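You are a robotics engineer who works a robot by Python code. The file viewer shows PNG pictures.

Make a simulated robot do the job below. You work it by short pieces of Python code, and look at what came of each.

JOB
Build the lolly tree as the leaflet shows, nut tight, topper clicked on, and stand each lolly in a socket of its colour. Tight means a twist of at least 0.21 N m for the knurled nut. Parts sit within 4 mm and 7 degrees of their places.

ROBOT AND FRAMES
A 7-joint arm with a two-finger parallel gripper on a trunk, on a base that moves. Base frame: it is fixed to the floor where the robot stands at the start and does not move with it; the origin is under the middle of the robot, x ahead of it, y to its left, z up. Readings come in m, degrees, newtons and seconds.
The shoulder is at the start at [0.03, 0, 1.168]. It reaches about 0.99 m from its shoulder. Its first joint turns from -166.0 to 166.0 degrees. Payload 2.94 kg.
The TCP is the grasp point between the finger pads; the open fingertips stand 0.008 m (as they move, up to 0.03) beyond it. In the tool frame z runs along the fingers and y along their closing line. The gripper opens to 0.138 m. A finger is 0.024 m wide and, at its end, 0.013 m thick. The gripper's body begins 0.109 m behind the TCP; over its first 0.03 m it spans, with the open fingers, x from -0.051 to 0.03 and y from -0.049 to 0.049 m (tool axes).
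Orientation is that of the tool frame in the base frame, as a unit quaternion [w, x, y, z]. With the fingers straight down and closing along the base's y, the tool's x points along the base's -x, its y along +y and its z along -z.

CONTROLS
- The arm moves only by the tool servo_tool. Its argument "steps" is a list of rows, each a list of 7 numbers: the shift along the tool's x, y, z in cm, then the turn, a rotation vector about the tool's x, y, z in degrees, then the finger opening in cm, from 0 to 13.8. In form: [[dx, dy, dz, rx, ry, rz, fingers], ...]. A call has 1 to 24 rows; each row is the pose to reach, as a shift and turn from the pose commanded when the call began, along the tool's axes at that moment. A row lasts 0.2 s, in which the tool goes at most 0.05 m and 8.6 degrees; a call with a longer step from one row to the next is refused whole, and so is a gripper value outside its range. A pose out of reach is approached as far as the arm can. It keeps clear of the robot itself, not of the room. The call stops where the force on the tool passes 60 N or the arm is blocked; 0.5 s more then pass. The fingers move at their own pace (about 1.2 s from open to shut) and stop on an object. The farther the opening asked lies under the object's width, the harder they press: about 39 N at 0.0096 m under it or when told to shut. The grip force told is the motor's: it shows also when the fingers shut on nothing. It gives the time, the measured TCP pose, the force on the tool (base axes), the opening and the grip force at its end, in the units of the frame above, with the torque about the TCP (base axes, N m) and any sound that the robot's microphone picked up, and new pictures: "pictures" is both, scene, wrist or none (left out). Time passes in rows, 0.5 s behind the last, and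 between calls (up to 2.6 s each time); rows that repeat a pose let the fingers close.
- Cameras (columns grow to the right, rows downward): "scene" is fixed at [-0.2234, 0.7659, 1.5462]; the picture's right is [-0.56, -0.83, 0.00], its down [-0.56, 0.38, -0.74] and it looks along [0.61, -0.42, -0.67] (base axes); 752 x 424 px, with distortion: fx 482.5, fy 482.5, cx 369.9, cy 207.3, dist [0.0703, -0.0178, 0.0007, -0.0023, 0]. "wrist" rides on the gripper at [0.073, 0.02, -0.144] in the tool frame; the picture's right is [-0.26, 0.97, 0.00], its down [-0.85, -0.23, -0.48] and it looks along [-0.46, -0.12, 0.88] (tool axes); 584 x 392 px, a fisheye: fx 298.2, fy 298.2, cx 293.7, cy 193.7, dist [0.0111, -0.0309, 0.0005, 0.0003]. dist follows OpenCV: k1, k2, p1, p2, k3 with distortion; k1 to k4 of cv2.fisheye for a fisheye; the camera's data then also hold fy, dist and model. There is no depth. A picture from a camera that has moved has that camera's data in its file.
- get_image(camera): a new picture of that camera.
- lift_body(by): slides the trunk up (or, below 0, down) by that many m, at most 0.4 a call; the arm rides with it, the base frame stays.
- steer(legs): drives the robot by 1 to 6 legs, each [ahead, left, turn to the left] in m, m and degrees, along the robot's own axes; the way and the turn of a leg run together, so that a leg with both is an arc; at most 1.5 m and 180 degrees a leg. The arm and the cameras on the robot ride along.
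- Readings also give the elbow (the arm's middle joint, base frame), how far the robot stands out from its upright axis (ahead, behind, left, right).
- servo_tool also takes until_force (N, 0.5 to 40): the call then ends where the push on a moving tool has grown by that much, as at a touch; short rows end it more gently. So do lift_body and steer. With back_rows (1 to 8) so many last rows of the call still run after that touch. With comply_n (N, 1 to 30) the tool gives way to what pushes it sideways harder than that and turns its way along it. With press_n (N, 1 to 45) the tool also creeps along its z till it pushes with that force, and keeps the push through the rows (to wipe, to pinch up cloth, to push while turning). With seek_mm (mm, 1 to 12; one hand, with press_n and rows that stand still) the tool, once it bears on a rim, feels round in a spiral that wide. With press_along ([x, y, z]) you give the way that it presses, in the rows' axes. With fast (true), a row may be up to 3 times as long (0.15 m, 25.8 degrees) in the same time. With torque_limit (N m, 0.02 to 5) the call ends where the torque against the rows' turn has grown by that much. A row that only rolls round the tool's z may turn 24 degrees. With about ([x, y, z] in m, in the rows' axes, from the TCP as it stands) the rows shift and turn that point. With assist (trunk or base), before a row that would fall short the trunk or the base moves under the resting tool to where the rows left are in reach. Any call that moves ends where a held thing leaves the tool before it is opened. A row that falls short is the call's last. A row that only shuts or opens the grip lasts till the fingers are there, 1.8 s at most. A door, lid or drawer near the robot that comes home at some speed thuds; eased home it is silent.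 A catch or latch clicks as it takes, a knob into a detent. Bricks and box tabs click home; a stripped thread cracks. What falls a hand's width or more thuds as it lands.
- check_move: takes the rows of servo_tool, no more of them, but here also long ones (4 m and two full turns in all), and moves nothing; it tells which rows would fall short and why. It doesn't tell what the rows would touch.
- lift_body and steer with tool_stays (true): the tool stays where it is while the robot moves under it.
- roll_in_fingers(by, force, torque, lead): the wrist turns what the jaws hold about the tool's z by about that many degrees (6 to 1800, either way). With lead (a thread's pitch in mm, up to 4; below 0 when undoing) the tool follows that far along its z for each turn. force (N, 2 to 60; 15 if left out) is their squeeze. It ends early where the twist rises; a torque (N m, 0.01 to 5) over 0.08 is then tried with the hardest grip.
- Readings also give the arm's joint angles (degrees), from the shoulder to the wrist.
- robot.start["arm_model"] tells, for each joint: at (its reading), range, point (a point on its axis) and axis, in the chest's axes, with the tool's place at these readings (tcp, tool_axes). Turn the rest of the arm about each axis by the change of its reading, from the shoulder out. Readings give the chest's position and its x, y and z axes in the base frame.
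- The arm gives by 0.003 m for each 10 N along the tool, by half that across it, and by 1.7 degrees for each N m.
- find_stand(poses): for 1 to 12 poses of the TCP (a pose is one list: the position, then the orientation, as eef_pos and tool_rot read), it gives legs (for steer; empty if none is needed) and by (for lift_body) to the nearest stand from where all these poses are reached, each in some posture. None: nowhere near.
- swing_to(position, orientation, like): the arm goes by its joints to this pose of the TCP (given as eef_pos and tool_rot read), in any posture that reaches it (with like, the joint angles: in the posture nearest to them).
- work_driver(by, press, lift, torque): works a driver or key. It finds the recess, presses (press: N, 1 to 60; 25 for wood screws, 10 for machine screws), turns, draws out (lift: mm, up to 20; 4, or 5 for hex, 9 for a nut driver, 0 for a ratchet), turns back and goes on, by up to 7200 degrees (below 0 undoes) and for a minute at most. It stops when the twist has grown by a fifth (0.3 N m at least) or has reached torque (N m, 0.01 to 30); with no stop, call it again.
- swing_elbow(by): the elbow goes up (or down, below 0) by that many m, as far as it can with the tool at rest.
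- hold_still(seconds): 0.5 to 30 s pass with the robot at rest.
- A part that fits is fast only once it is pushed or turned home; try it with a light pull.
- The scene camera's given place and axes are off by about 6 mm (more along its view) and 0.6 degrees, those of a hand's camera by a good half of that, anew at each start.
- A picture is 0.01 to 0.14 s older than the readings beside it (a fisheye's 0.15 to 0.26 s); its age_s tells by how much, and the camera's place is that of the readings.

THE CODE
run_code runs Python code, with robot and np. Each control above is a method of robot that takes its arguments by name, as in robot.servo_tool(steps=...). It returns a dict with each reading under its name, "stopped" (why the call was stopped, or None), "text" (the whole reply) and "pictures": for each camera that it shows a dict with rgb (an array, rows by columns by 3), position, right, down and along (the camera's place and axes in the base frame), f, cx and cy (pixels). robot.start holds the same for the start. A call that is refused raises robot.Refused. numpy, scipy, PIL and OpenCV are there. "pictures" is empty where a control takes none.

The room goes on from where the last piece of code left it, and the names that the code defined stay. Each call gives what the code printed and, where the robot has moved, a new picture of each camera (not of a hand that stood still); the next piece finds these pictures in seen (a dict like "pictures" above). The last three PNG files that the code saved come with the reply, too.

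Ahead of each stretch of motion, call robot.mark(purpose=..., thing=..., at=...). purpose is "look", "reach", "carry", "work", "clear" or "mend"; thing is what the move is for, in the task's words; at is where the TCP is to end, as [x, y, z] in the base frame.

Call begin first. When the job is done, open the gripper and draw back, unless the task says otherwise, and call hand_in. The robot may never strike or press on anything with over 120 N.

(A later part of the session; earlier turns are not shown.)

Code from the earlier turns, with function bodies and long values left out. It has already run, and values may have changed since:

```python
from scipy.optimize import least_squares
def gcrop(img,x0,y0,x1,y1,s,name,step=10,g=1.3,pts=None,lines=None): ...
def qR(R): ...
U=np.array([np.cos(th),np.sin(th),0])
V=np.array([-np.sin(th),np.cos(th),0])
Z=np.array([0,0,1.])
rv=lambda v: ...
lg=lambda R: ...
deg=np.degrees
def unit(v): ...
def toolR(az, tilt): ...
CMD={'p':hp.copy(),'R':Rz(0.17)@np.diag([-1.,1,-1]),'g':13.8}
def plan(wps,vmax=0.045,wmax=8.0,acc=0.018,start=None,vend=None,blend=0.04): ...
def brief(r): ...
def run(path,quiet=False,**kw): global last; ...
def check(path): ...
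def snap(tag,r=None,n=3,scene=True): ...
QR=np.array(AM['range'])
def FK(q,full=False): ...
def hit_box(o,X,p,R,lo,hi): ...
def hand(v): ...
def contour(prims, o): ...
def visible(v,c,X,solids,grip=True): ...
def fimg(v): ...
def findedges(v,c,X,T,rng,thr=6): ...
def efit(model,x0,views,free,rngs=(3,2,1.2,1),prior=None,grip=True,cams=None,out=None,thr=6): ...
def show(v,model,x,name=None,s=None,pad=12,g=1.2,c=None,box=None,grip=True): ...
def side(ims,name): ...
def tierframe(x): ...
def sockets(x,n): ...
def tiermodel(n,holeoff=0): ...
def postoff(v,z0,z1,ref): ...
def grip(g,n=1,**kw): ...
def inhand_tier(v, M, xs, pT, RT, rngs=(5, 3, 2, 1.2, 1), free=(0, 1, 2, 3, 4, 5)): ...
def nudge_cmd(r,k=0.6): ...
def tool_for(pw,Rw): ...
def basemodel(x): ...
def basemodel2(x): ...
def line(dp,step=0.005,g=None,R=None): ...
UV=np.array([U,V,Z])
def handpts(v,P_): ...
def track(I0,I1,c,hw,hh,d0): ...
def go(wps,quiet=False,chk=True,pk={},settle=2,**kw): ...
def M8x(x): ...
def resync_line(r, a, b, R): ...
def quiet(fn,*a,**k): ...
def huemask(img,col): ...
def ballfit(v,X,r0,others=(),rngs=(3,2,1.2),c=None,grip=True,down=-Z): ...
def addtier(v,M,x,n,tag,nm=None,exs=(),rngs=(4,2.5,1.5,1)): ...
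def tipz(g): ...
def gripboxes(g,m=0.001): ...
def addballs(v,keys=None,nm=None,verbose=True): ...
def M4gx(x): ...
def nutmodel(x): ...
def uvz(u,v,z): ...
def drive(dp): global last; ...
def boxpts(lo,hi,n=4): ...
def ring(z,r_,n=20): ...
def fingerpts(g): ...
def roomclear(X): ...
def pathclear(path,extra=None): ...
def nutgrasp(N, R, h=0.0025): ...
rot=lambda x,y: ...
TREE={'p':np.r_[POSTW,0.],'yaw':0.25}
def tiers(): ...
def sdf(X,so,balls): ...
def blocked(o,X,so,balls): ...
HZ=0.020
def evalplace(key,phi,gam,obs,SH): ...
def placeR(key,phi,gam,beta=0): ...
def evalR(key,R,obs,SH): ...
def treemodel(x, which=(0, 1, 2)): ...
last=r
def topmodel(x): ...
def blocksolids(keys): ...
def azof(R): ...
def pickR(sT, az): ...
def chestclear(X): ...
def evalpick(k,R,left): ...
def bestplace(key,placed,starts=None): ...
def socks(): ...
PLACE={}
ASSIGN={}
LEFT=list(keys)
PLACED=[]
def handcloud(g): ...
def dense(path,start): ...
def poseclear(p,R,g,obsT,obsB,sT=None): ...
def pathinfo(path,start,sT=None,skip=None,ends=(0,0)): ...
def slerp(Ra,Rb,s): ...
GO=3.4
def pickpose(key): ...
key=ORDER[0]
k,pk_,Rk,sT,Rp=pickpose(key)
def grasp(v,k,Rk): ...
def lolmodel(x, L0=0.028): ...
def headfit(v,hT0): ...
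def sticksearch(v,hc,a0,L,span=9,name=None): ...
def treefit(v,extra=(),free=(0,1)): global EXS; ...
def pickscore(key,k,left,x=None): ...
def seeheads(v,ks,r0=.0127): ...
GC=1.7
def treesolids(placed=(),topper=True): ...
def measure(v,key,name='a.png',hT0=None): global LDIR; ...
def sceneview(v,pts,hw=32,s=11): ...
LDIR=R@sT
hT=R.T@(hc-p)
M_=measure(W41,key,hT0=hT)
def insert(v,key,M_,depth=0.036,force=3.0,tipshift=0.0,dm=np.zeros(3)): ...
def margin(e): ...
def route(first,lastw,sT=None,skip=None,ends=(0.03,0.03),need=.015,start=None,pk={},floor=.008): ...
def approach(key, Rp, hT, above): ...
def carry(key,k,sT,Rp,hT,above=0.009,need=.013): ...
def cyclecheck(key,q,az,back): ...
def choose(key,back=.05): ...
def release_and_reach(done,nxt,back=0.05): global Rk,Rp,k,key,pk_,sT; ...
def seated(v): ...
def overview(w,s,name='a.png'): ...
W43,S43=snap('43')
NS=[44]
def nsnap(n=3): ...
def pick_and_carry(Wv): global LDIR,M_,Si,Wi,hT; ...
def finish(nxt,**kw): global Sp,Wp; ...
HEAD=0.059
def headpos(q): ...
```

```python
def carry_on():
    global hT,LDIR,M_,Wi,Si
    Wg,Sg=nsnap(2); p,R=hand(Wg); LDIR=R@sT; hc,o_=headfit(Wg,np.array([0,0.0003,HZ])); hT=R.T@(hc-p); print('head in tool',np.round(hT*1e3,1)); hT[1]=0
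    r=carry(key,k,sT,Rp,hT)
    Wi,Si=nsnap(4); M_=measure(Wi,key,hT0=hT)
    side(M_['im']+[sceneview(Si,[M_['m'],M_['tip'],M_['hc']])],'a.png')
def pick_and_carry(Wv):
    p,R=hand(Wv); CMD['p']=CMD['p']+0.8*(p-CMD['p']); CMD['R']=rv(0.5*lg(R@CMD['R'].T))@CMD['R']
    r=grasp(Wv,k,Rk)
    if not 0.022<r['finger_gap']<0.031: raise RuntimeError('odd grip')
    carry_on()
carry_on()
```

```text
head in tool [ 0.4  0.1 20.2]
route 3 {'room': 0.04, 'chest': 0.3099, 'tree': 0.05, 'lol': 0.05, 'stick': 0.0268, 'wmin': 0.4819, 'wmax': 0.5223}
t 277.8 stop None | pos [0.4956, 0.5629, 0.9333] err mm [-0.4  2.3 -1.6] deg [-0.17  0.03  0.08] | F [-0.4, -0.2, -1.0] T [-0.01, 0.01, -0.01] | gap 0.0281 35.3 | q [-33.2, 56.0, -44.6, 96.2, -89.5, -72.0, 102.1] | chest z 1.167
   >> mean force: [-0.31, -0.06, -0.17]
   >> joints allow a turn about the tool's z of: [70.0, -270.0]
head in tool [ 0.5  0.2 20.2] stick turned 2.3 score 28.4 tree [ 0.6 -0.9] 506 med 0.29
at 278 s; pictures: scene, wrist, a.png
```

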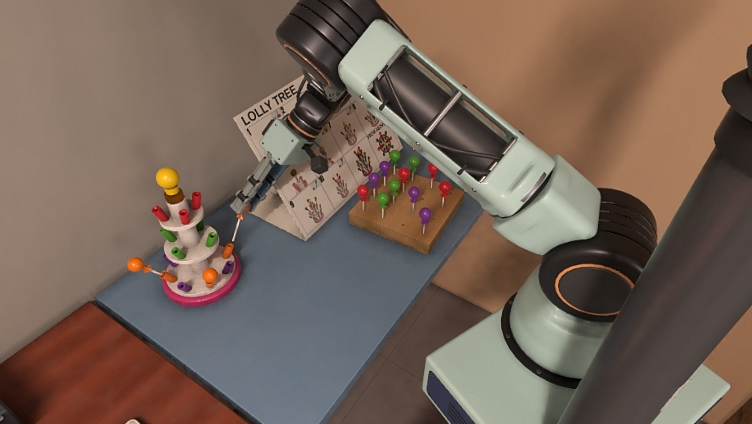

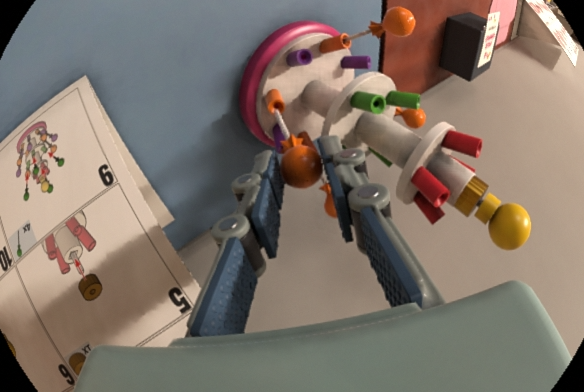

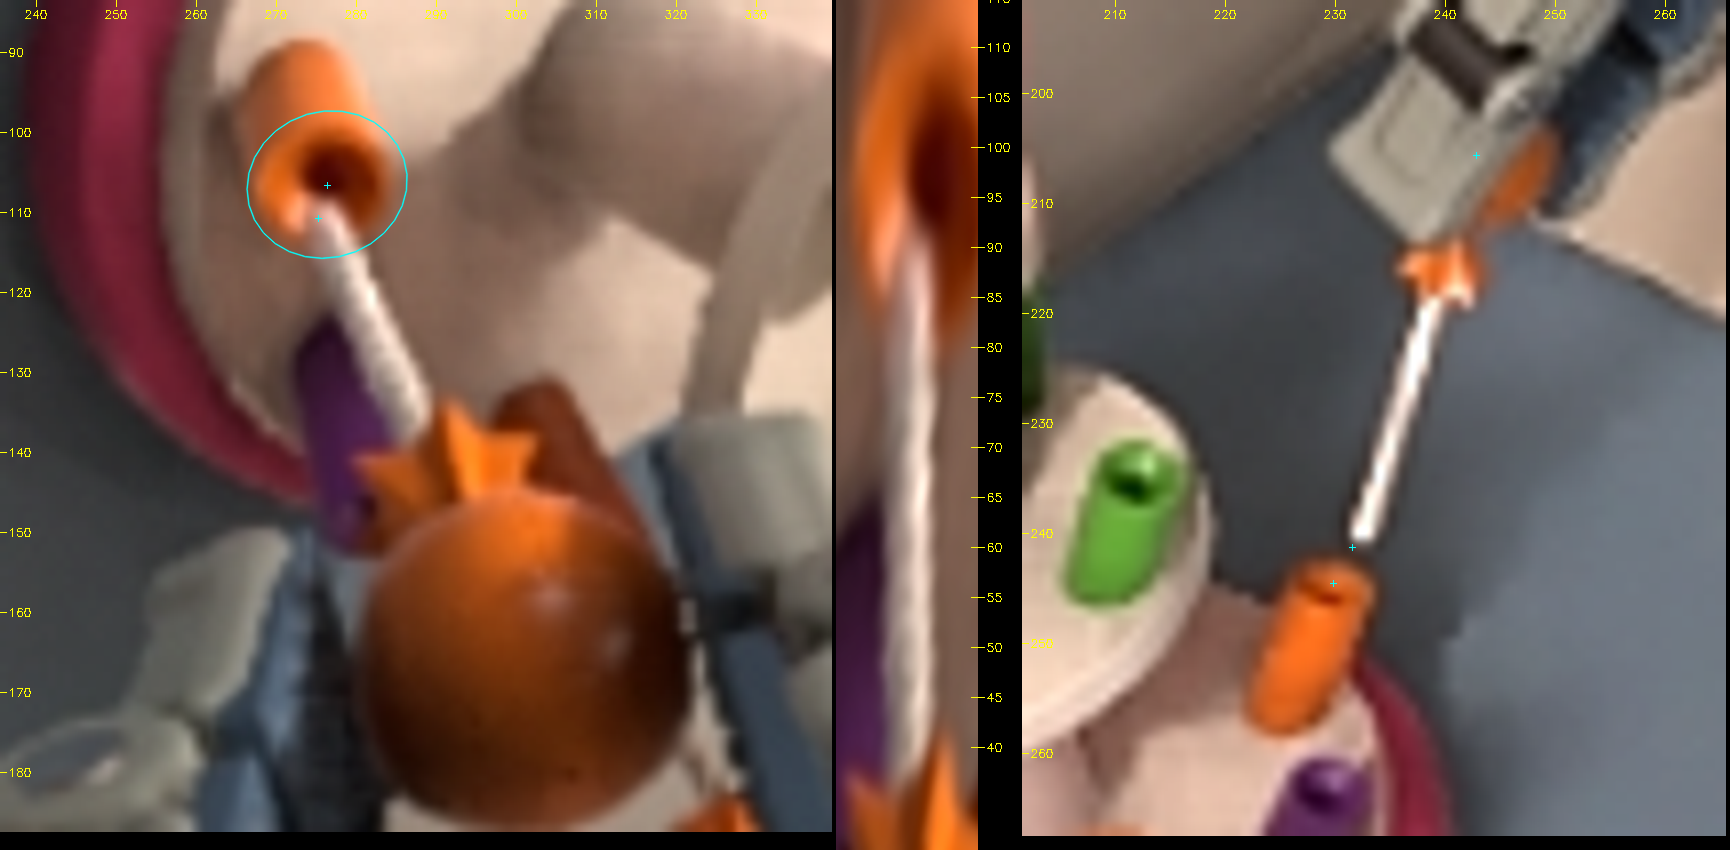

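```python
finish(('purple',45))
```

```text
tip above mouth 7.6 mm, off axis [-0.  -2.  -0.3] angle 2.4
t 280.6 stop stopped in row 12: the force on the tool changed by as much as was asked; the commanded pose now lies on the row's line, as far along as the tool got | pos [0.4971, 0.5784, 0.9004] err mm [ 0.8 -3.2  7.1] deg [-0.22 -0.13  0.03] | F [1.5, -1.4, 0.0] T [-0.05, -0.13, -0.03] | gap 0.0281 35.0 | q [-32.5, 60.2, -41.9, 94.5, -85.6, -71.6, 100.2] | chest z 1.1678
   >> joints allow a turn about the tool's z of: [70.0, -270.0]
   >> stopped in row 12: the force on the tool changed by as much as was asked; the commanded pose now lies on the row's line, as far along as the tool got
depth of tip in socket 30.2 mm
[143.  48. -14.] {'wmax': 0.672, 'wmin': 0.657, 'room': 0.017, 'tree': 0.013, 'vis': 1.0, 'tilt': 29.831, 'azy': 25.73, 'ys': -10.53}
('purple', 45) (0, 0) 51 {'lol': 0.025, 'room': 0.042, 'chest': 0.106, 'wmin': 0.335, 'wmax': 0.35}
route 3 {'room': 0.0284, 'chest': 0.1061, 'tree': 0.0139, 'lol': 0.0349, 'wmin': 0.3375, 'wmax': 0.5232}
t 284.5 stop None | pos [0.2862, 0.2325, 0.9117] err mm [-0.8 -0.1  1.2] deg [0.11 0.14 0.14] | F [-0.1, 0.2, 0.4] T [-0.02, -0.01, -0.05] | gap 0.0339 0.2 | q [4.6, 56.4, -53.7, 133.0, -85.1, -90.0, -4.2] | chest z 1.167
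   >> mean force: [0.88, -0.33, 0.04]
   >> joints allow a turn about the tool's z of: [170.0, -170.0]
{('orange', 180): ([-0.2, -0.1], 46), ('orange', 0): ([-2.1, -1.7], 33), ('orange', 90): ([-0.3, -0.1], 37), ('orange', 270): ([-0.3, 1.0], 37)}
at 285 s; pictures: scene, wrist, b.png
```

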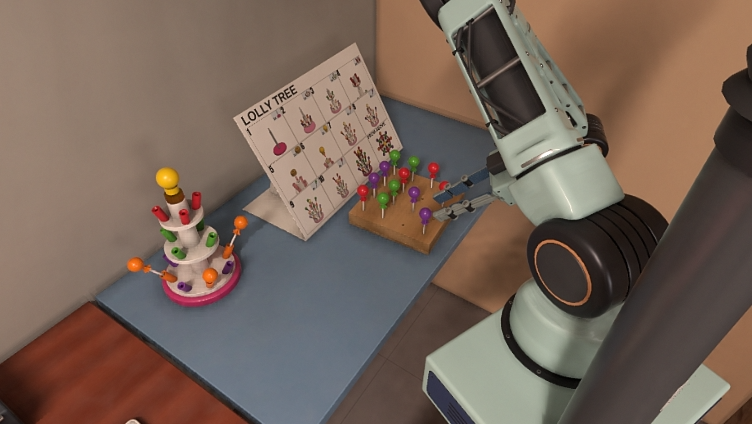

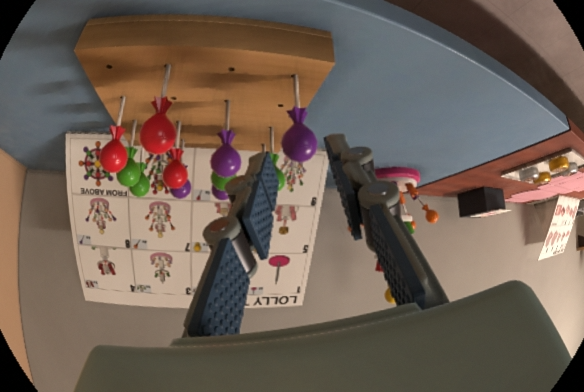

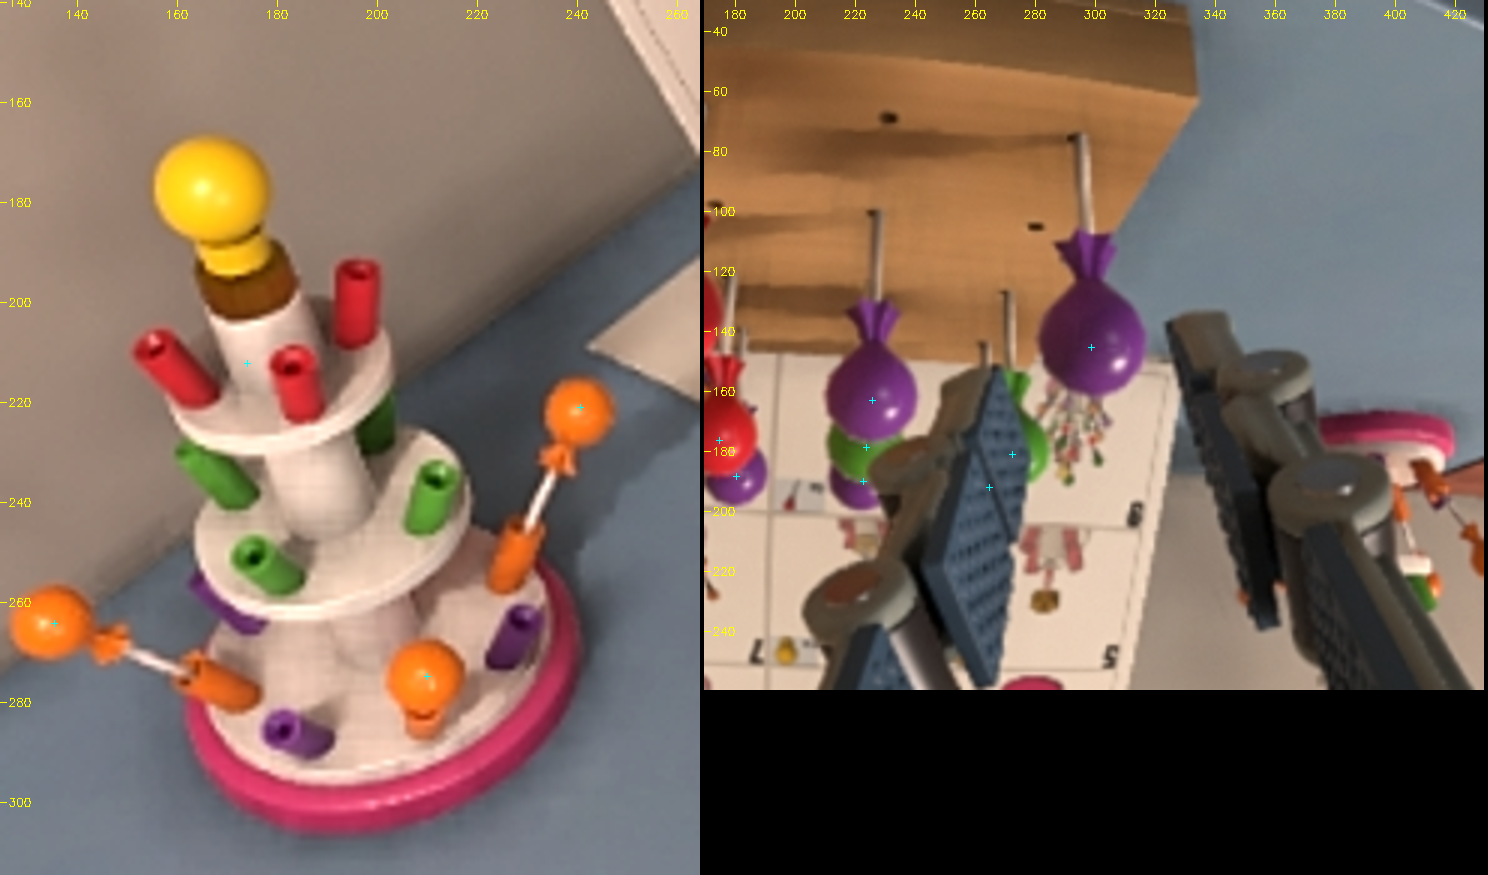

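```python
def route(first,lastw,sT=None,skip=None,ends=(0.03,0.03),need=.015,start=None,pk={},floor=.008):
    start=start or (CMD['p'],CMD['R'],CMD['g']); a,b=first[-1],lastw[0]; cands=[[]]
    for s in(.25,.5,.75):
        for du,dz in((0,.03),(-.04,0),(-.04,.04),(0,.07),(-.08,.03),(0,.11),(-.05,.09),(0.04,0.04),(0.08,0.04)):
            cands.append([(a[0]+(b[0]-a[0])*s+U*du+Z*dz,slerp(a[1],b[1],s),b[2])])
    for du,dz in((0,.04),(0,.08),(-.05,.05),(0,.12),(-.1,.04)):
        for s1,s2 in((.1,.5),(.5,.9),(.2,.8)):
            cands.append([(a[0]+(b[0]-a[0])*s+U*du+Z*dz,slerp(a[1],b[1],s),b[2]) for s in(s1,s2)])
    T_=TREE['p']; tb=np.linalg.norm((b[0]-T_)[:2])<np.linalg.norm((a[0]-T_)[:2]); e_=b if tb else a; rel=UV@(e_[0]-T_)
    if rel[1]>0 and rel[0]>-0.02:  # the end at the tree lies on its far left: go round the near left
        for z in(.04,.08,.12):
            for r1,r2 in(((-.13,.05),(.0,.15)),((-.11,.04),(.02,.12)),((-.10,.07),(.04,.13)),((-.12,.0),(-.03,.12)),((-.09,.0),(0,.08))):
                c=[(np.r_[T_[:2],e_[0][2]+z]+U*u+V*v,slerp(a[1],b[1],(s if tb else 1-s)),b[2]) for (u,v),s in((r1,.75),(r2,1.0))]; cands.append(c if tb else c[::-1])
    def length(c): W=[a]+c+[b]; return sum(np.linalg.norm(y[0]-x[0]) for x,y in zip(W,W[1:]))+.01*len(c)
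    cands.sort(key=length); best=None
    for c in cands:
        w=first+c+lastw; e=pathinfo(plan(w,start=start,**pk),start,sT,skip,ends); m=margin(e)
        if best is None or m>best[0]+.0005: best=(m,w,e)
        if m>=need: break
    print('route',len(best[1]),best[2])
    if best[0]<floor: raise RuntimeError('no route with room')
    return best[1]
pick_and_carry(Wp)
```

```text
head offset mm [-0.4037 -0.1999 -1.0534] 2 True
t 286.7 stop None | pos [0.3075, 0.2514, 0.8845] err mm [ 0.7  1.9 -1.3] deg [-0.16 -0.19  0.11] | F [-0.2, -0.6, 0.6] T [0.01, -0.01, 0.0] | gap 0.0249 23.8 | q [3.3, 59.0, -48.7, 132.0, -79.1, -87.6, -4.6] | chest z 1.167
   >> mean force: [0.08, 0.18, 0.07]
   >> joints allow a turn about the tool's z of: [170.0, -170.0]
head in tool [-1.   0.1 19.5]
route 5 {'room': 0.0188, 'chest': 0.106, 'tree': 0.0238, 'lol': 0.05, 'stick': 0.0109, 'wmin': 0.2721, 'wmax': 0.6729}
Traceback (most recent call last):
  File "code92", line 11, in pick_and_carry
    carry_on()
    ~~~~~~~~^^
  File "code92", line 4, in carry_on
    r=carry(key,k,sT,Rp,hT)
  File "code88", line 31, in carry
    w=route([(p0+Z*0.12,R0,GC)],[(ap,Rp,GC),(pre,Rp,GC)],sT=sT,ends=(0.10,0.015),need=need,pk=pk)
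  File "code94", line 21, in route
    if best[0]<floor: raise RuntimeError('no route with room')
                      ^^^^^^^^^^^^^^^^^^^^^^^^^^^^^^^^^^^^^^^^
RuntimeError: no route with room
at 287 s; pictures: scene, wrist
```

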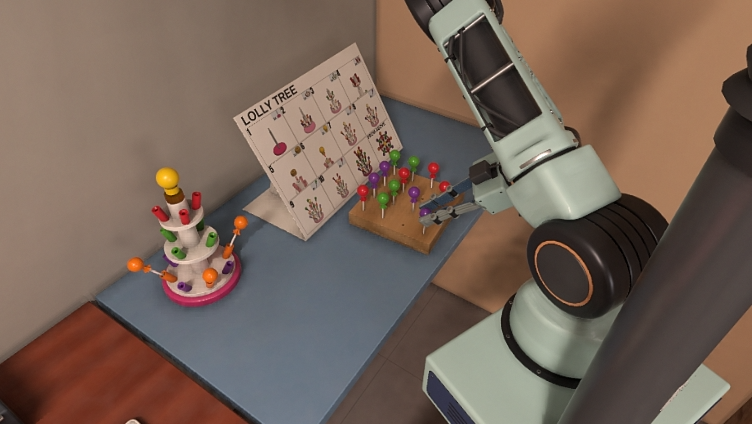

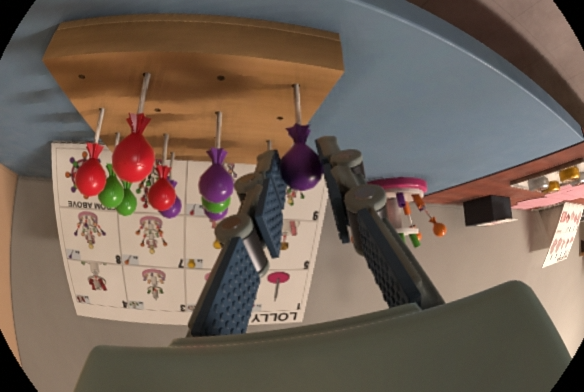

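```python
def carry(key,k,sT,Rp,hT,above=0.009,need=.013):
    m,a=socks()[key]; p0=CMD['p'].copy(); R0=CMD['R']
    if k in LEFT: LEFT.remove(k)
    pre,ap=approach(key,Rp,hT,above); pk=dict(vmax=0.046,acc=0.014,blend=0.03); first=[(p0+Z*0.12,R0,GC)]
    try: w=route(first,[(ap,Rp,GC),(pre,Rp,GC)],sT=sT,ends=(0.10,0.015),need=need,pk=pk)
    except RuntimeError:
        w=route(first+[(uvz(0.54,0.28,1.03),slerp(R0,Rp,.45),GC)],[(ap,Rp,GC),(pre,Rp,GC)],sT=sT,ends=(0.10,0.015),need=need,pk=pk)
    robot.mark(purpose='carry',thing=key[0]+' lolly',at=(m+a*HEAD-Rp@hT).tolist())
    return go(w,pk=pk)
carry_on()
```

```text
head in tool [-1.   0.1 19.5]
route 5 {'room': 0.0188, 'chest': 0.106, 'tree': 0.0238, 'lol': 0.05, 'stick': 0.0109, 'wmin': 0.2721, 'wmax': 0.6729}
route 6 {'room': 0.0191, 'chest': 0.1258, 'tree': 0.021, 'lol': 0.05, 'stick': 0.0115, 'wmin': 0.2897, 'wmax': 0.6725}
t 291.6 stop None | pos [0.5658, 0.768, 0.9352] err mm [-0.8  1.2 -1.1] deg [0.04 0.02 0.33] | F [0.6, -0.6, -0.5] T [-0.03, -0.01, 0.0] | gap 0.0249 23.9 | q [-65.4, 85.0, -80.0, 49.8, -118.9, -61.6, 171.8] | chest z 1.1665
   >> mean force: [0.25, -0.06, -0.66]
   >> joints allow a turn about the tool's z of: [0.0, -360.0]
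head in tool [-0.4  0.3 19.8] stick turned 2.7 score 30.0 tree [0.4 1.3] 206 med 0.31
at 292 s; pictures: scene, wrist, a.png
```

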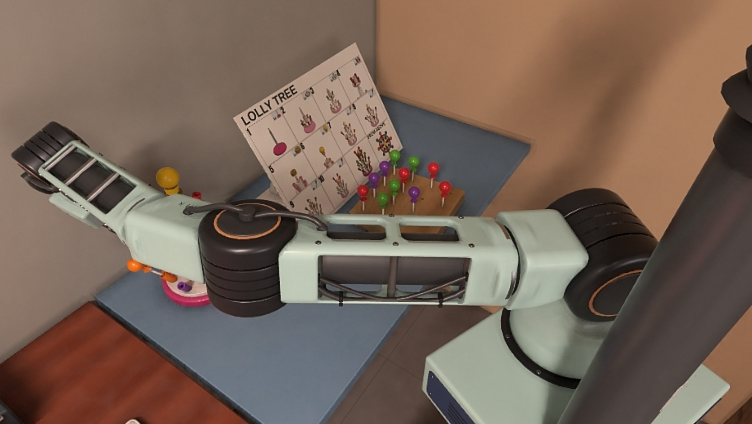

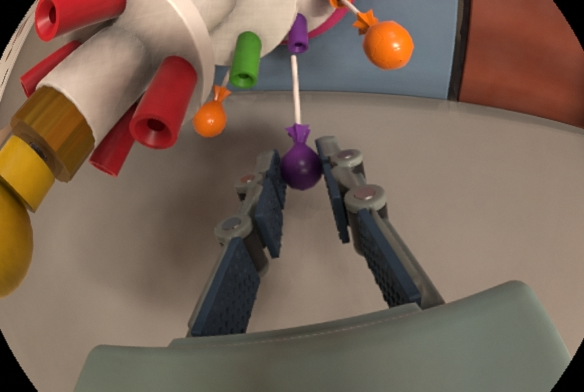

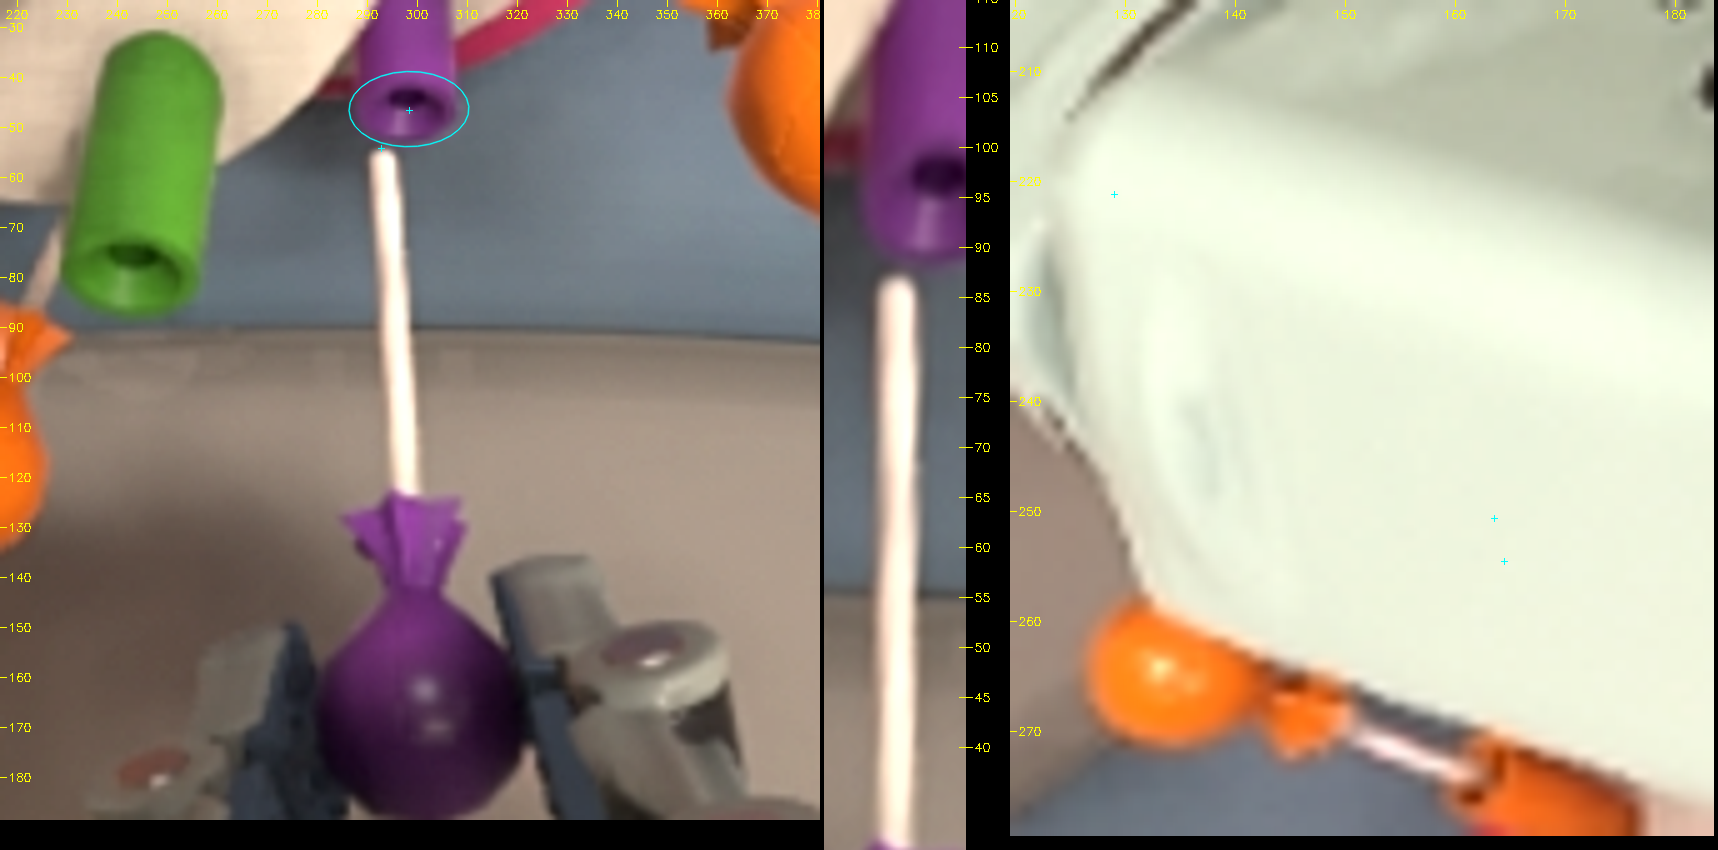

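```python
print('elbow',UV@np.array(last['elbow']))
def finish(nxt,**kw):
    global Wp,Sp
    r,dep=insert(Wi,key,M_,**kw)
    if not(r['stopped'] and 'force' in r['stopped'] and 0.025<dep<0.036):
        w,s=nsnap(); side([gcrop(w['rgb'],220,40,380,200,5,None,10,1.3),sceneview(s,[M_['m'],M_['tip']])],'a.png'); print('NOT SEATED AS EXPECTED'); return False
    if nxt is None: return True
    release_and_reach(key,nxt); Wp,Sp=nsnap(); print(seated(Sp)); overview(Wp,Sp,'b.png'); return True
finish(('purple',315),tipshift=-0.0007)
```

```text
elbow [0.3514 0.5914 1.1915]
tip above mouth 7.3 mm, off axis [ 0.4 -4.2  0.8] angle 2.8
t 294.5 stop stopped in row 12: the force on the tool changed by as much as was asked; the commanded pose now lies on the row's line, as far along as the tool got | pos [0.5524, 0.7567, 0.9036] err mm [1.3 4.4 8.2] deg [ 0.08 -0.38  0.05] | F [0.7, 0.4, 0.1] T [0.05, 0.03, -0.02] | gap 0.0249 23.6 | q [-68.3, 86.0, -77.8, 57.2, -116.2, -57.3, 169.4] | chest z 1.1671
   >> joints allow a turn about the tool's z of: [0.0, -360.0]
   >> stopped in row 12: the force on the tool changed by as much as was asked; the commanded pose now lies on the row's line, as far along as the tool got
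depth of tip in socket 29.3 mm
[-143.   31.   10.] {'wmax': 0.612, 'wmin': 0.604, 'room': 0.02, 'tree': 0.02, 'vis': 1.0, 'tilt': 18.117, 'azy': -21.331, 'ys': 4.961}
  no: (1, 1) 6 would fall short: row 7, 8, 9 (row 7: joint 7 at its end (1 is at the shoulder); short by 0.037 m and 3.0 degrees; another posture of the arm reaches 
  no: (1, 1) 11 would fall short: row 7, 8, 9 (row 7: joint 7 at its end (1 is at the shoulder); short by 0.035 m and 3.0 degrees; another posture of the arm reaches 
  no: (1, 1) 16 would fall short: row 7, 8, 9 (row 7: joint 7 at its end (1 is at the shoulder); short by 0.033 m and 3.0 degrees; another posture of the arm reaches 
  no: (1, 1) 21 would fall short: row 7, 8, 9 (row 7: joint 7 at its end (1 is at the shoulder); short by 0.032 m and 3.0 degrees; another posture of the arm reaches 
  no: (1, 1) 26 would fall short: row 7, 8, 9 (row 7: joint 7 at its end (1 is at the shoulder); short by 0.03 m and 4.0 degrees; another posture of the arm reaches t
  no: (1, 1) 31 would fall short: row 7, 8, 9 (row 7: joint 7 at its end (1 is at the shoulder); short by 0.029 m and 4.0 degrees; another posture of the arm reaches 
  no: (1, 1) 36 would fall short: row 7, 8, 9 (row 7: joint 7 at its end (1 is at the shoulder); short by 0.028 m and 4.0 degrees; another posture of the arm reaches 
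  no: (1, 1) 41 would fall short: row 7, 8, 9 (row 7: joint 7 at its end (1 is at the shoulder); short by 0.024 m and 4.0 degrees; another posture of the arm reaches 
  no: (1, 1) 46 would fall short: row 7, 8, 9 (row 7: joint 7 at its end (1 is at the shoulder); short by 0.026 m and 4.0 degrees; another posture of the arm reaches 
  no: (1, 1) 51 would fall short: row 7, 8, 9 (row 7: joint 7 at its end (1 is at the shoulder); short by 0.025 m and 4.0 degrees; another posture of the arm reaches 
  no: (1, 1) 56 would fall short: row 7, 8, 9 (row 7: joint 7 at its end (1 is at the shoulder); short by 0.025 m and 4.0 degrees; another posture of the arm reaches 
  no: (2, 3) 21 would fall short: row 7, 8, 9 (row 7: joint 7 at its end (1 is at the shoulder); short by 0.032 m and 4.0 degrees; another posture of the arm reaches 
  no: (1, 3) 21 would fall short: row 7, 8, 9 (row 7: joint 7 at its end (1 is at the shoulder); short by 0.031 m and 4.0 degrees; another posture of the arm reaches 
  no: (1, 1) 61 would fall short: row 7, 8, 9 (row 7: joint 7 at its end (1 is at the shoulder); short by 0.023 m and 4.0 degrees; another posture of the arm reaches 
Traceback (most recent call last):
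  File "code96", line 9, in <module>
    finish(('purple',315),tipshift=-0.0007)
    ~~~~~~^^^^^^^^^^^^^^^^^^^^^^^^^^^^^^^^^
  File "code96", line 8, in finish
    release_and_reach(key,nxt); Wp,Sp=nsnap(); print(seated(Sp)); overview(Wp,Sp,'b.png'); return True
    ~~~~~~~~~~~~~~~~~^^^^^^^^^
  File "code88", line 57, in release_and_reach
    choose(nxt,back); key=nxt; k,pk_,Rk,sT,Rp=pickpose(key)
    ~~~~~~^^^^^^^^^^
  File "code88", line 52, in choose
    raise RuntimeError('no cycle in reach')
RuntimeError: no cycle in reach
at 294 s; pictures: scene, wrist
```

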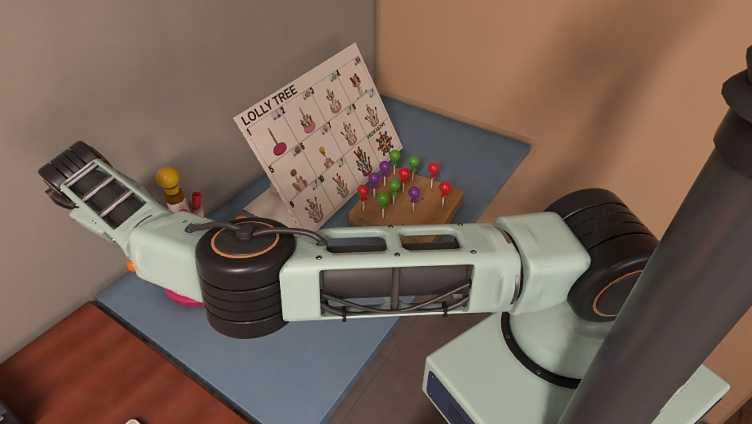

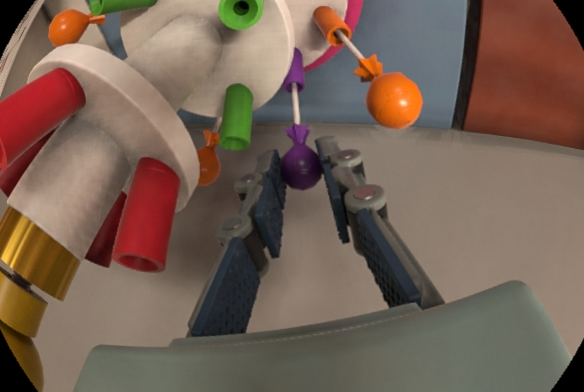

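```python
def IK(p,R,seed,w=0.02):
    seed=np.array(seed,float)
    def f(q): a,b=FK(q); return np.r_[(a-p)*1e3,deg(lg(b@R.T))*3,w*(q-seed)]
    return least_squares(f,seed,bounds=(QR[:,0],QR[:,1])).x
def swingsim(qa,qb,g=GO):
    path=[(*FK(qa+(qb-qa)*s),g) for s in np.linspace(0,1,25)]
    print(np.round(np.array([UV@p for p,R,g in path[::3]]),2).T); return pathinfo(path[1:],path[0])
nxt=('purple',315); PLACED.count(('purple',45))
Rp_=placeR(nxt,*PLACE[nxt]); s_=Rp_.T@socks()[nxt][1]
for q in ((1,1),(1,3),(2,3)):
    for az in (-24,-14,-4,6): print(q,az,{a:round(float(b),3) for a,b in evalpick(q,pickR(s_,az),LEFT).items()})
RA=slerp(CMD['R'],toolR(20,22),.8); pA=uvz(0.56,0.47,1.04)
w=route([(CMD['p']-CMD['R'][:,2]*0.05,CMD['R'],GO)],[(pA,RA,GO)],ends=(0.028,0.0),need=.012,pk=dict(blend=.03),start=(CMD['p'],CMD['R'],GO)); print([np.round(UV@a[0],3) for a in w]); print(check(plan(w,blend=.03)))
```

```text
(1, 1) -24 {'lol': 0.005, 'room': 0.046, 'chest': 0.144, 'wmin': 0.294, 'wmax': 0.326}
(1, 1) -14 {'lol': 0.01, 'room': 0.046, 'chest': 0.15, 'wmin': 0.299, 'wmax': 0.33}
(1, 1) -4 {'lol': 0.015, 'room': 0.046, 'chest': 0.158, 'wmin': 0.311, 'wmax': 0.339}
(1, 1) 6 {'lol': 0.013, 'room': 0.046, 'chest': 0.176, 'wmin': 0.33, 'wmax': 0.355}
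(1, 3) -24 {'lol': -0.0, 'room': 0.046, 'chest': 0.224, 'wmin': 0.374, 'wmax': 0.405}
(1, 3) -14 {'lol': 0.004, 'room': 0.046, 'chest': 0.223, 'wmin': 0.373, 'wmax': 0.404}
(1, 3) -4 {'lol': 0.001, 'room': 0.046, 'chest': 0.229, 'wmin': 0.379, 'wmax': 0.409}
(1, 3) 6 {'lol': 0.003, 'room': 0.046, 'chest': 0.24, 'wmin': 0.393, 'wmax': 0.42}
(2, 3) -24 {'lol': -0.0, 'room': 0.046, 'chest': 0.252, 'wmin': 0.403, 'wmax': 0.433}
(2, 3) -14 {'lol': 0.004, 'room': 0.046, 'chest': 0.256, 'wmin': 0.405, 'wmax': 0.435}
(2, 3) -4 {'lol': 0.001, 'room': 0.046, 'chest': 0.262, 'wmin': 0.414, 'wmax': 0.442}
(2, 3) 6 {'lol': 0.003, 'room': 0.046, 'chest': 0.277, 'wmin': 0.43, 'wmax': 0.455}
route 4 {'room': 0.0457, 'chest': 0.244, 'tree': 0.0123, 'lol': 0.05, 'wmin': 0.4243, 'wmax': 0.6463}
[array([0.773, 0.516, 0.947]), array([0.734, 0.576, 0.987]), array([0.604, 0.496, 0.987]), array([0.56, 0.47, 1.04])]
every row is in reach
at 294 s; pictures: scene, wrist
```

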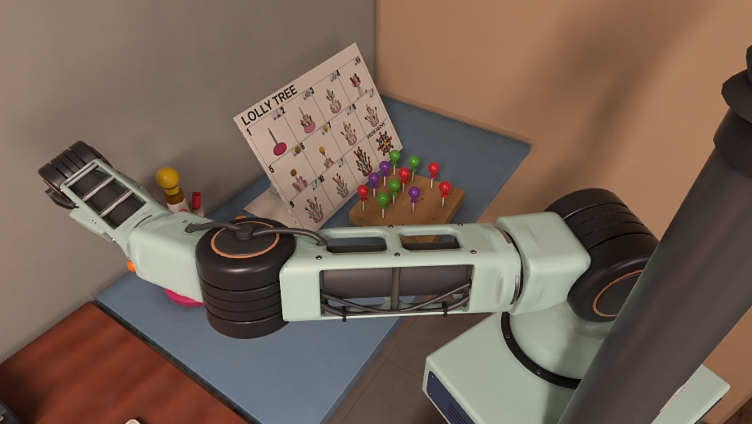

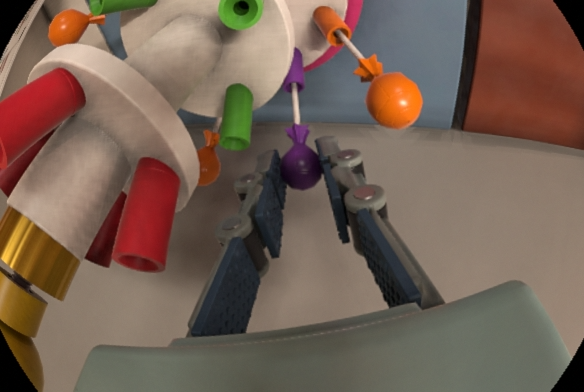

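```python
ASSIGN[nxt]=((1,1),1); k,pk_,Rk,sT,Rp=pickpose(nxt)
pB=pk_-Rk[:,2]*0.06+Z*0.05
qB=IK(pB,Rk,[19.6,29.3,-2,117.9,8.9,18.2,-15.6]); print(np.round(qB),UV@pB)
for pA_ in (uvz(0.56,0.47,1.04),uvz(0.50,0.44,1.04)):
    qA=IK(pA_,RA,[-66,50,-60,110,-130,-40,150]); print(np.round(qA)); print(swingsim(qA,qB))
```

```text
[ 44.  13.  15. 138.  73.  17. -98.] [0.4047 0.089  0.9926]
[ -97.   36.  -73.  118. -133.  -36.  157.]
[[0.56 0.6  0.63 0.62 0.57 0.5  0.44 0.41 0.4 ]
 [0.47 0.43 0.35 0.24 0.15 0.1  0.09 0.09 0.09]
 [1.04 1.02 1.02 1.01 1.   0.98 0.96 0.97 0.99]]
{'room': 0.0693, 'chest': 0.1553, 'tree': 0.0463, 'lol': 0.0457, 'wmin': 0.321, 'wmax': 0.422}
[-109.   32.  -85.  130. -130.  -33.  149.]
[[0.5  0.54 0.57 0.56 0.52 0.46 0.42 0.4  0.4 ]
 [0.44 0.4  0.33 0.24 0.16 0.11 0.1  0.1  0.09]
 [1.04 1.02 1.01 1.   0.98 0.96 0.95 0.96 0.99]]
{'room': 0.1067, 'chest': 0.1553, 'tree': 0.05, 'lol': 0.042, 'wmin': 0.321, 'wmax': 0.3605}
at 294 s; pictures: none, as the robot has not moved
```

```python
robot.mark(purpose='clear',thing='purple lolly',at=pA.tolist())
run([(CMD['p'],CMD['R'],GO)],quiet=True)
r=go(w,pk=dict(blend=.03),settle=0)
print(swingsim(np.array(r['joint angles']),qB))
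```

```text
t 297.8 stop None | pos [0.3492, 0.6433, 1.0399] err mm [-0.7  1.4 -0.1] deg [ 0.18 -0.19  0.07] | F [0.0, -0.5, 0.1] T [-0.02, -0.01, -0.01] | gap 0.0343 0.1 | q [-101.2, 54.8, -88.7, 117.7, -110.9, -53.0, 141.9] | chest z 1.1672
   >> joints allow a turn about the tool's z of: [30.0, -350.0]
[[0.56 0.62 0.65 0.62 0.56 0.48 0.42 0.4  0.4 ]
 [0.47 0.41 0.3  0.19 0.09 0.05 0.06 0.08 0.09]
 [1.04 1.01 1.   0.98 0.96 0.94 0.94 0.95 0.99]]
{'room': 0.0439, 'chest': 0.1553, 'tree': 0.0384, 'lol': 0.0134, 'wmin': 0.321, 'wmax': 0.4233}
at 298 s; pictures: scene, wrist
```

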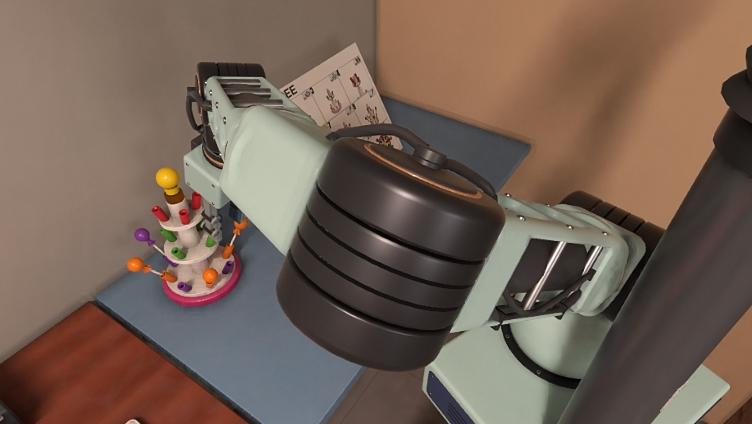

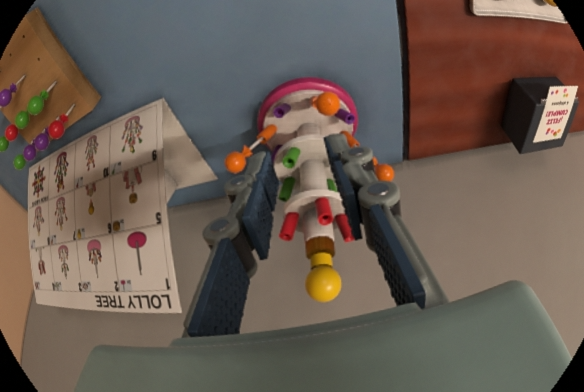

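```python
qA=np.array(r['joint angles']); opts=[]
for dz,du,tl in((.09,0,0),(.10,.02,.3),(.11,.03,.5)):
    RB=slerp(Rk,toolR(1,0),tl); pB=pk_-Rk[:,2]*0.05+Z*dz+U*du; qB=IK(pB,RB,[19.6,25,-2,122,8.9,25,-15.6]); e=swingsim(qA,qB); print(np.round(qB),e); opts.append((pB,RB,qB,e))
```

```text
[[0.56 0.62 0.65 0.63 0.57 0.49 0.43 0.41 0.41]
 [0.47 0.41 0.31 0.19 0.1  0.05 0.05 0.07 0.09]
 [1.04 1.02 1.01 1.   0.99 0.97 0.97 0.98 1.02]]
[ 37.   9.   8. 136.  59.  21. -83.] {'room': 0.0488, 'chest': 0.1593, 'tree': 0.0391, 'lol': 0.0467, 'wmin': 0.3317, 'wmax': 0.4235}
[[0.56 0.62 0.65 0.65 0.61 0.55 0.49 0.45 0.43]
 [0.47 0.41 0.32 0.22 0.13 0.07 0.05 0.06 0.09]
 [1.04 1.02 1.01 1.   1.   0.99 0.99 1.   1.03]]
[ 29.  11.   6. 126.  24.  27. -43.] {'room': 0.0418, 'chest': 0.2048, 'tree': 0.0386, 'lol': 0.05, 'wmin': 0.3839, 'wmax': 0.4246}
[[0.56 0.62 0.66 0.66 0.62 0.57 0.51 0.46 0.44]
 [0.47 0.41 0.32 0.22 0.13 0.07 0.05 0.06 0.09]
 [1.04 1.02 1.02 1.01 1.01 1.01 1.   1.01 1.04]]
[ 22.  13.   2. 119.  12.  35. -29.] {'room': 0.0353, 'chest': 0.2278, 'tree': 0.0342, 'lol': 0.05, 'wmin': 0.4197, 'wmax': 0.4256}
at 298 s; pictures: none, as the robot has not moved
```

```python
pB,RB,qB,e=opts[1]; key=nxt
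robot.mark(purpose='reach',thing='purple lolly',at=pk_.tolist())
r=robot.swing_to(position=pB.tolist(),orientation=[float(a) for a in qR(RB)],like=np.round(qB,1).tolist()); last=r
CMD['p'],CMD['R']=pB.copy(),RB; brief(r)
print(cyclecheck(key,k,1,0.0))
w=[(pk_-Rk[:,2]*.075,Rk,GO),(pk_-Rk[:,2]*.035,Rk,GO)]; print(pathinfo(plan(w),(CMD['p'],CMD['R'],GO),skip=k))
if not r['stopped']:
    r=go(w); Wp,Sp=nsnap(); print(seated(Sp)); overview(Wp,Sp,'b.png')
```

```text
t 303.1 stop None | pos [0.3686, 0.2389, 1.0335] err mm [ 0.6  0.2 -0.5] deg [ 0.01  0.18 -0.05] | F [1.0, -0.2, 0.7] T [-0.04, -0.05, 0.01] | gap 0.0343 0.0 | q [27.6, 10.4, 4.8, 125.4, 23.1, 27.8, -42.0] | chest z 1.167
every row is in reach
{'room': 0.0756, 'chest': 0.1547, 'tree': 0.05, 'lol': 0.0232, 'wmin': 0.3156, 'wmax': 0.3759}
t 305.1 stop None | pos [0.3572, 0.2323, 0.9212] err mm [ 0.2 -0.3  0.1] deg [-0.12  0.07 -0.03] | F [0.3, -1.1, -0.5] T [-0.01, 0.01, -0.01] | gap 0.0343 0.0 | q [44.7, 26.7, 17.6, 136.3, 118.1, 12.9, -146.4] | chest z 1.1674
   >> mean force: [-0.16, -0.29, -0.43]
   >> joints allow a turn about the tool's z of: [360.0, -40.0]
{('orange', 180): ([-0.2, -0.1], 47), ('orange', 0): ([-0.8, -4.2], 32), ('orange', 90): ([-0.3, -0.1], 37), ('orange', 270): ([-0.3, 1.0], 37), ('purple', 45): ([-0.1, -0.5], 35)}
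at 305 s; pictures: scene, wrist, b.png
```

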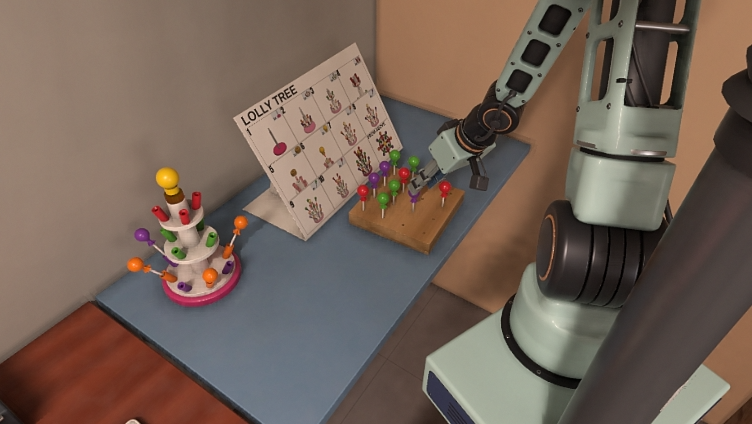

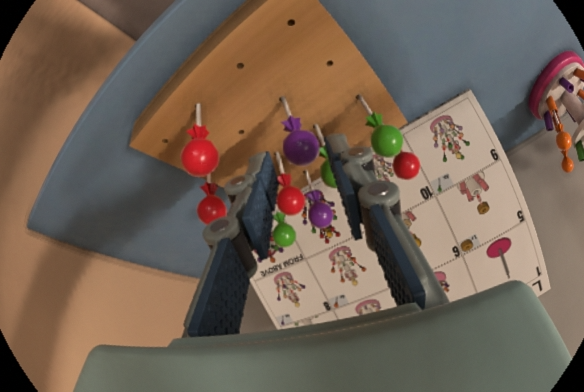

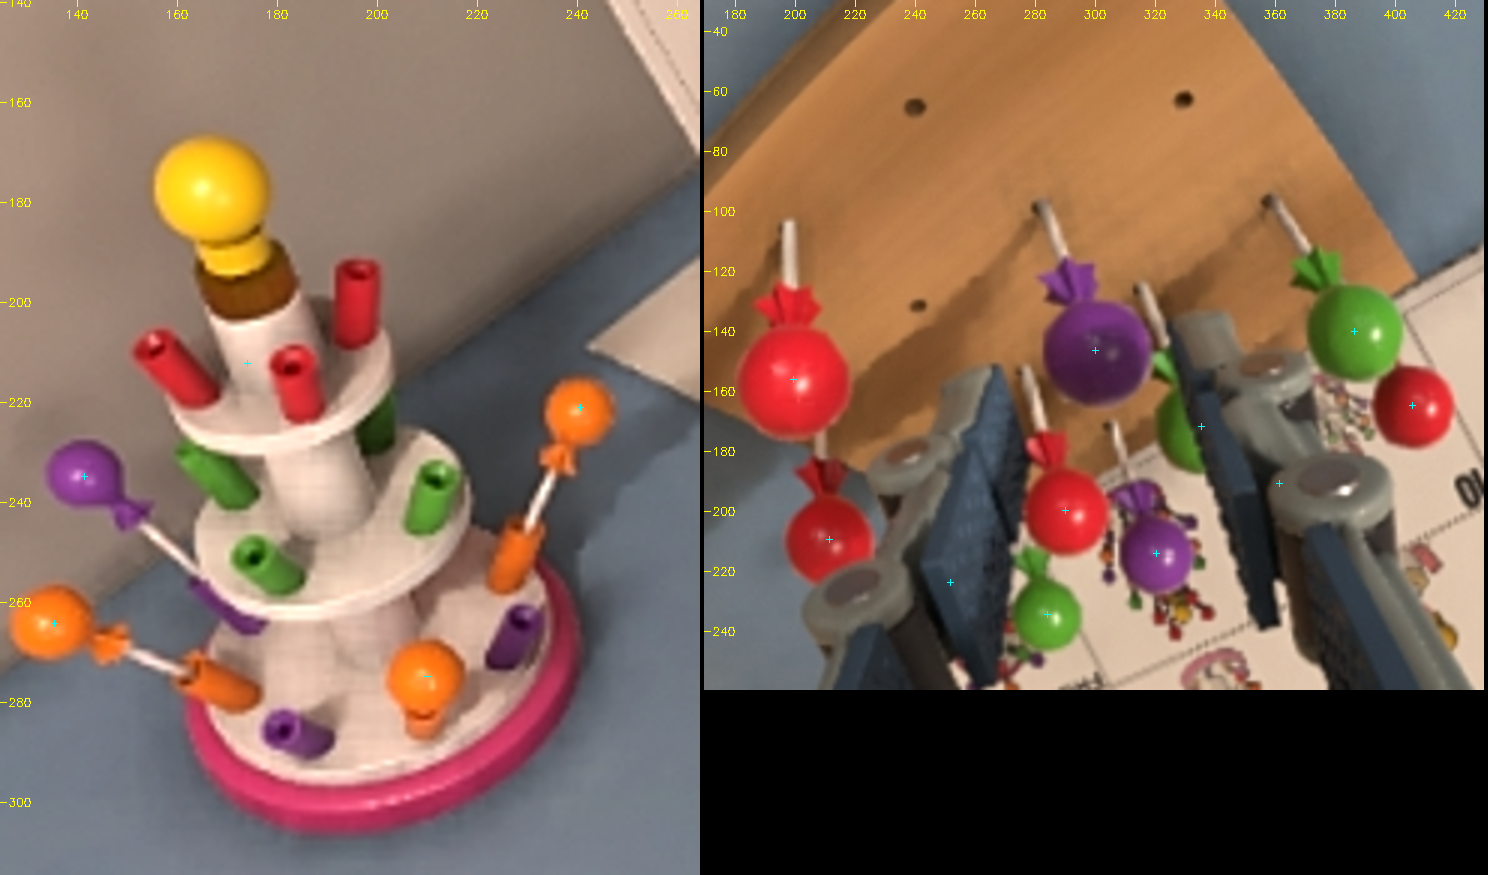

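```python
pick_and_carry(Wp)
```

```text
head offset mm [0.2625 0.2308 0.3685] 4 True
t 307.2 stop None | pos [0.3753, 0.2349, 0.8918] err mm [ 0.3 -0.7  0.5] deg [-0.12  0.01  0.14] | F [1.1, -0.9, 0.5] T [-0.02, 0.0, -0.04] | gap 0.0246 23.9 | q [34.1, 32.0, 8.2, 133.2, 125.7, 17.1, -151.7] | chest z 1.167
   >> mean force: [0.01, -0.57, -0.09]
   >> joints allow a turn about the tool's z of: [360.0, -40.0]
head in tool [ 1.3  0.4 20.6]
route 4 {'room': 0.0169, 'chest': 0.1808, 'tree': 0.0439, 'lol': 0.05, 'stick': 0.0148, 'wmin': 0.3467, 'wmax': 0.6161}
t 311.1 stop None | pos [0.5739, 0.5996, 0.9391] err mm [-0.7 -1.4 -0.2] deg [ 0.05 -0.45  0.2 ] | F [0.0, -0.4, -0.4] T [0.0, 0.01, 0.04] | gap 0.0246 23.7 | q [-18.4, 51.4, -4.3, 72.8, 20.8, 42.5, 24.3] | chest z 1.167
   >> mean force: [-0.02, -0.52, -0.24]
   >> joints allow a turn about the tool's z of: [170.0, -240.0]
head in tool [ 1.4  0.5 20.7] stick turned 0.2 score 29.9 tree [-0.3 -0.3] 203 med 0.27
at 311 s; pictures: scene, wrist, a.png
```

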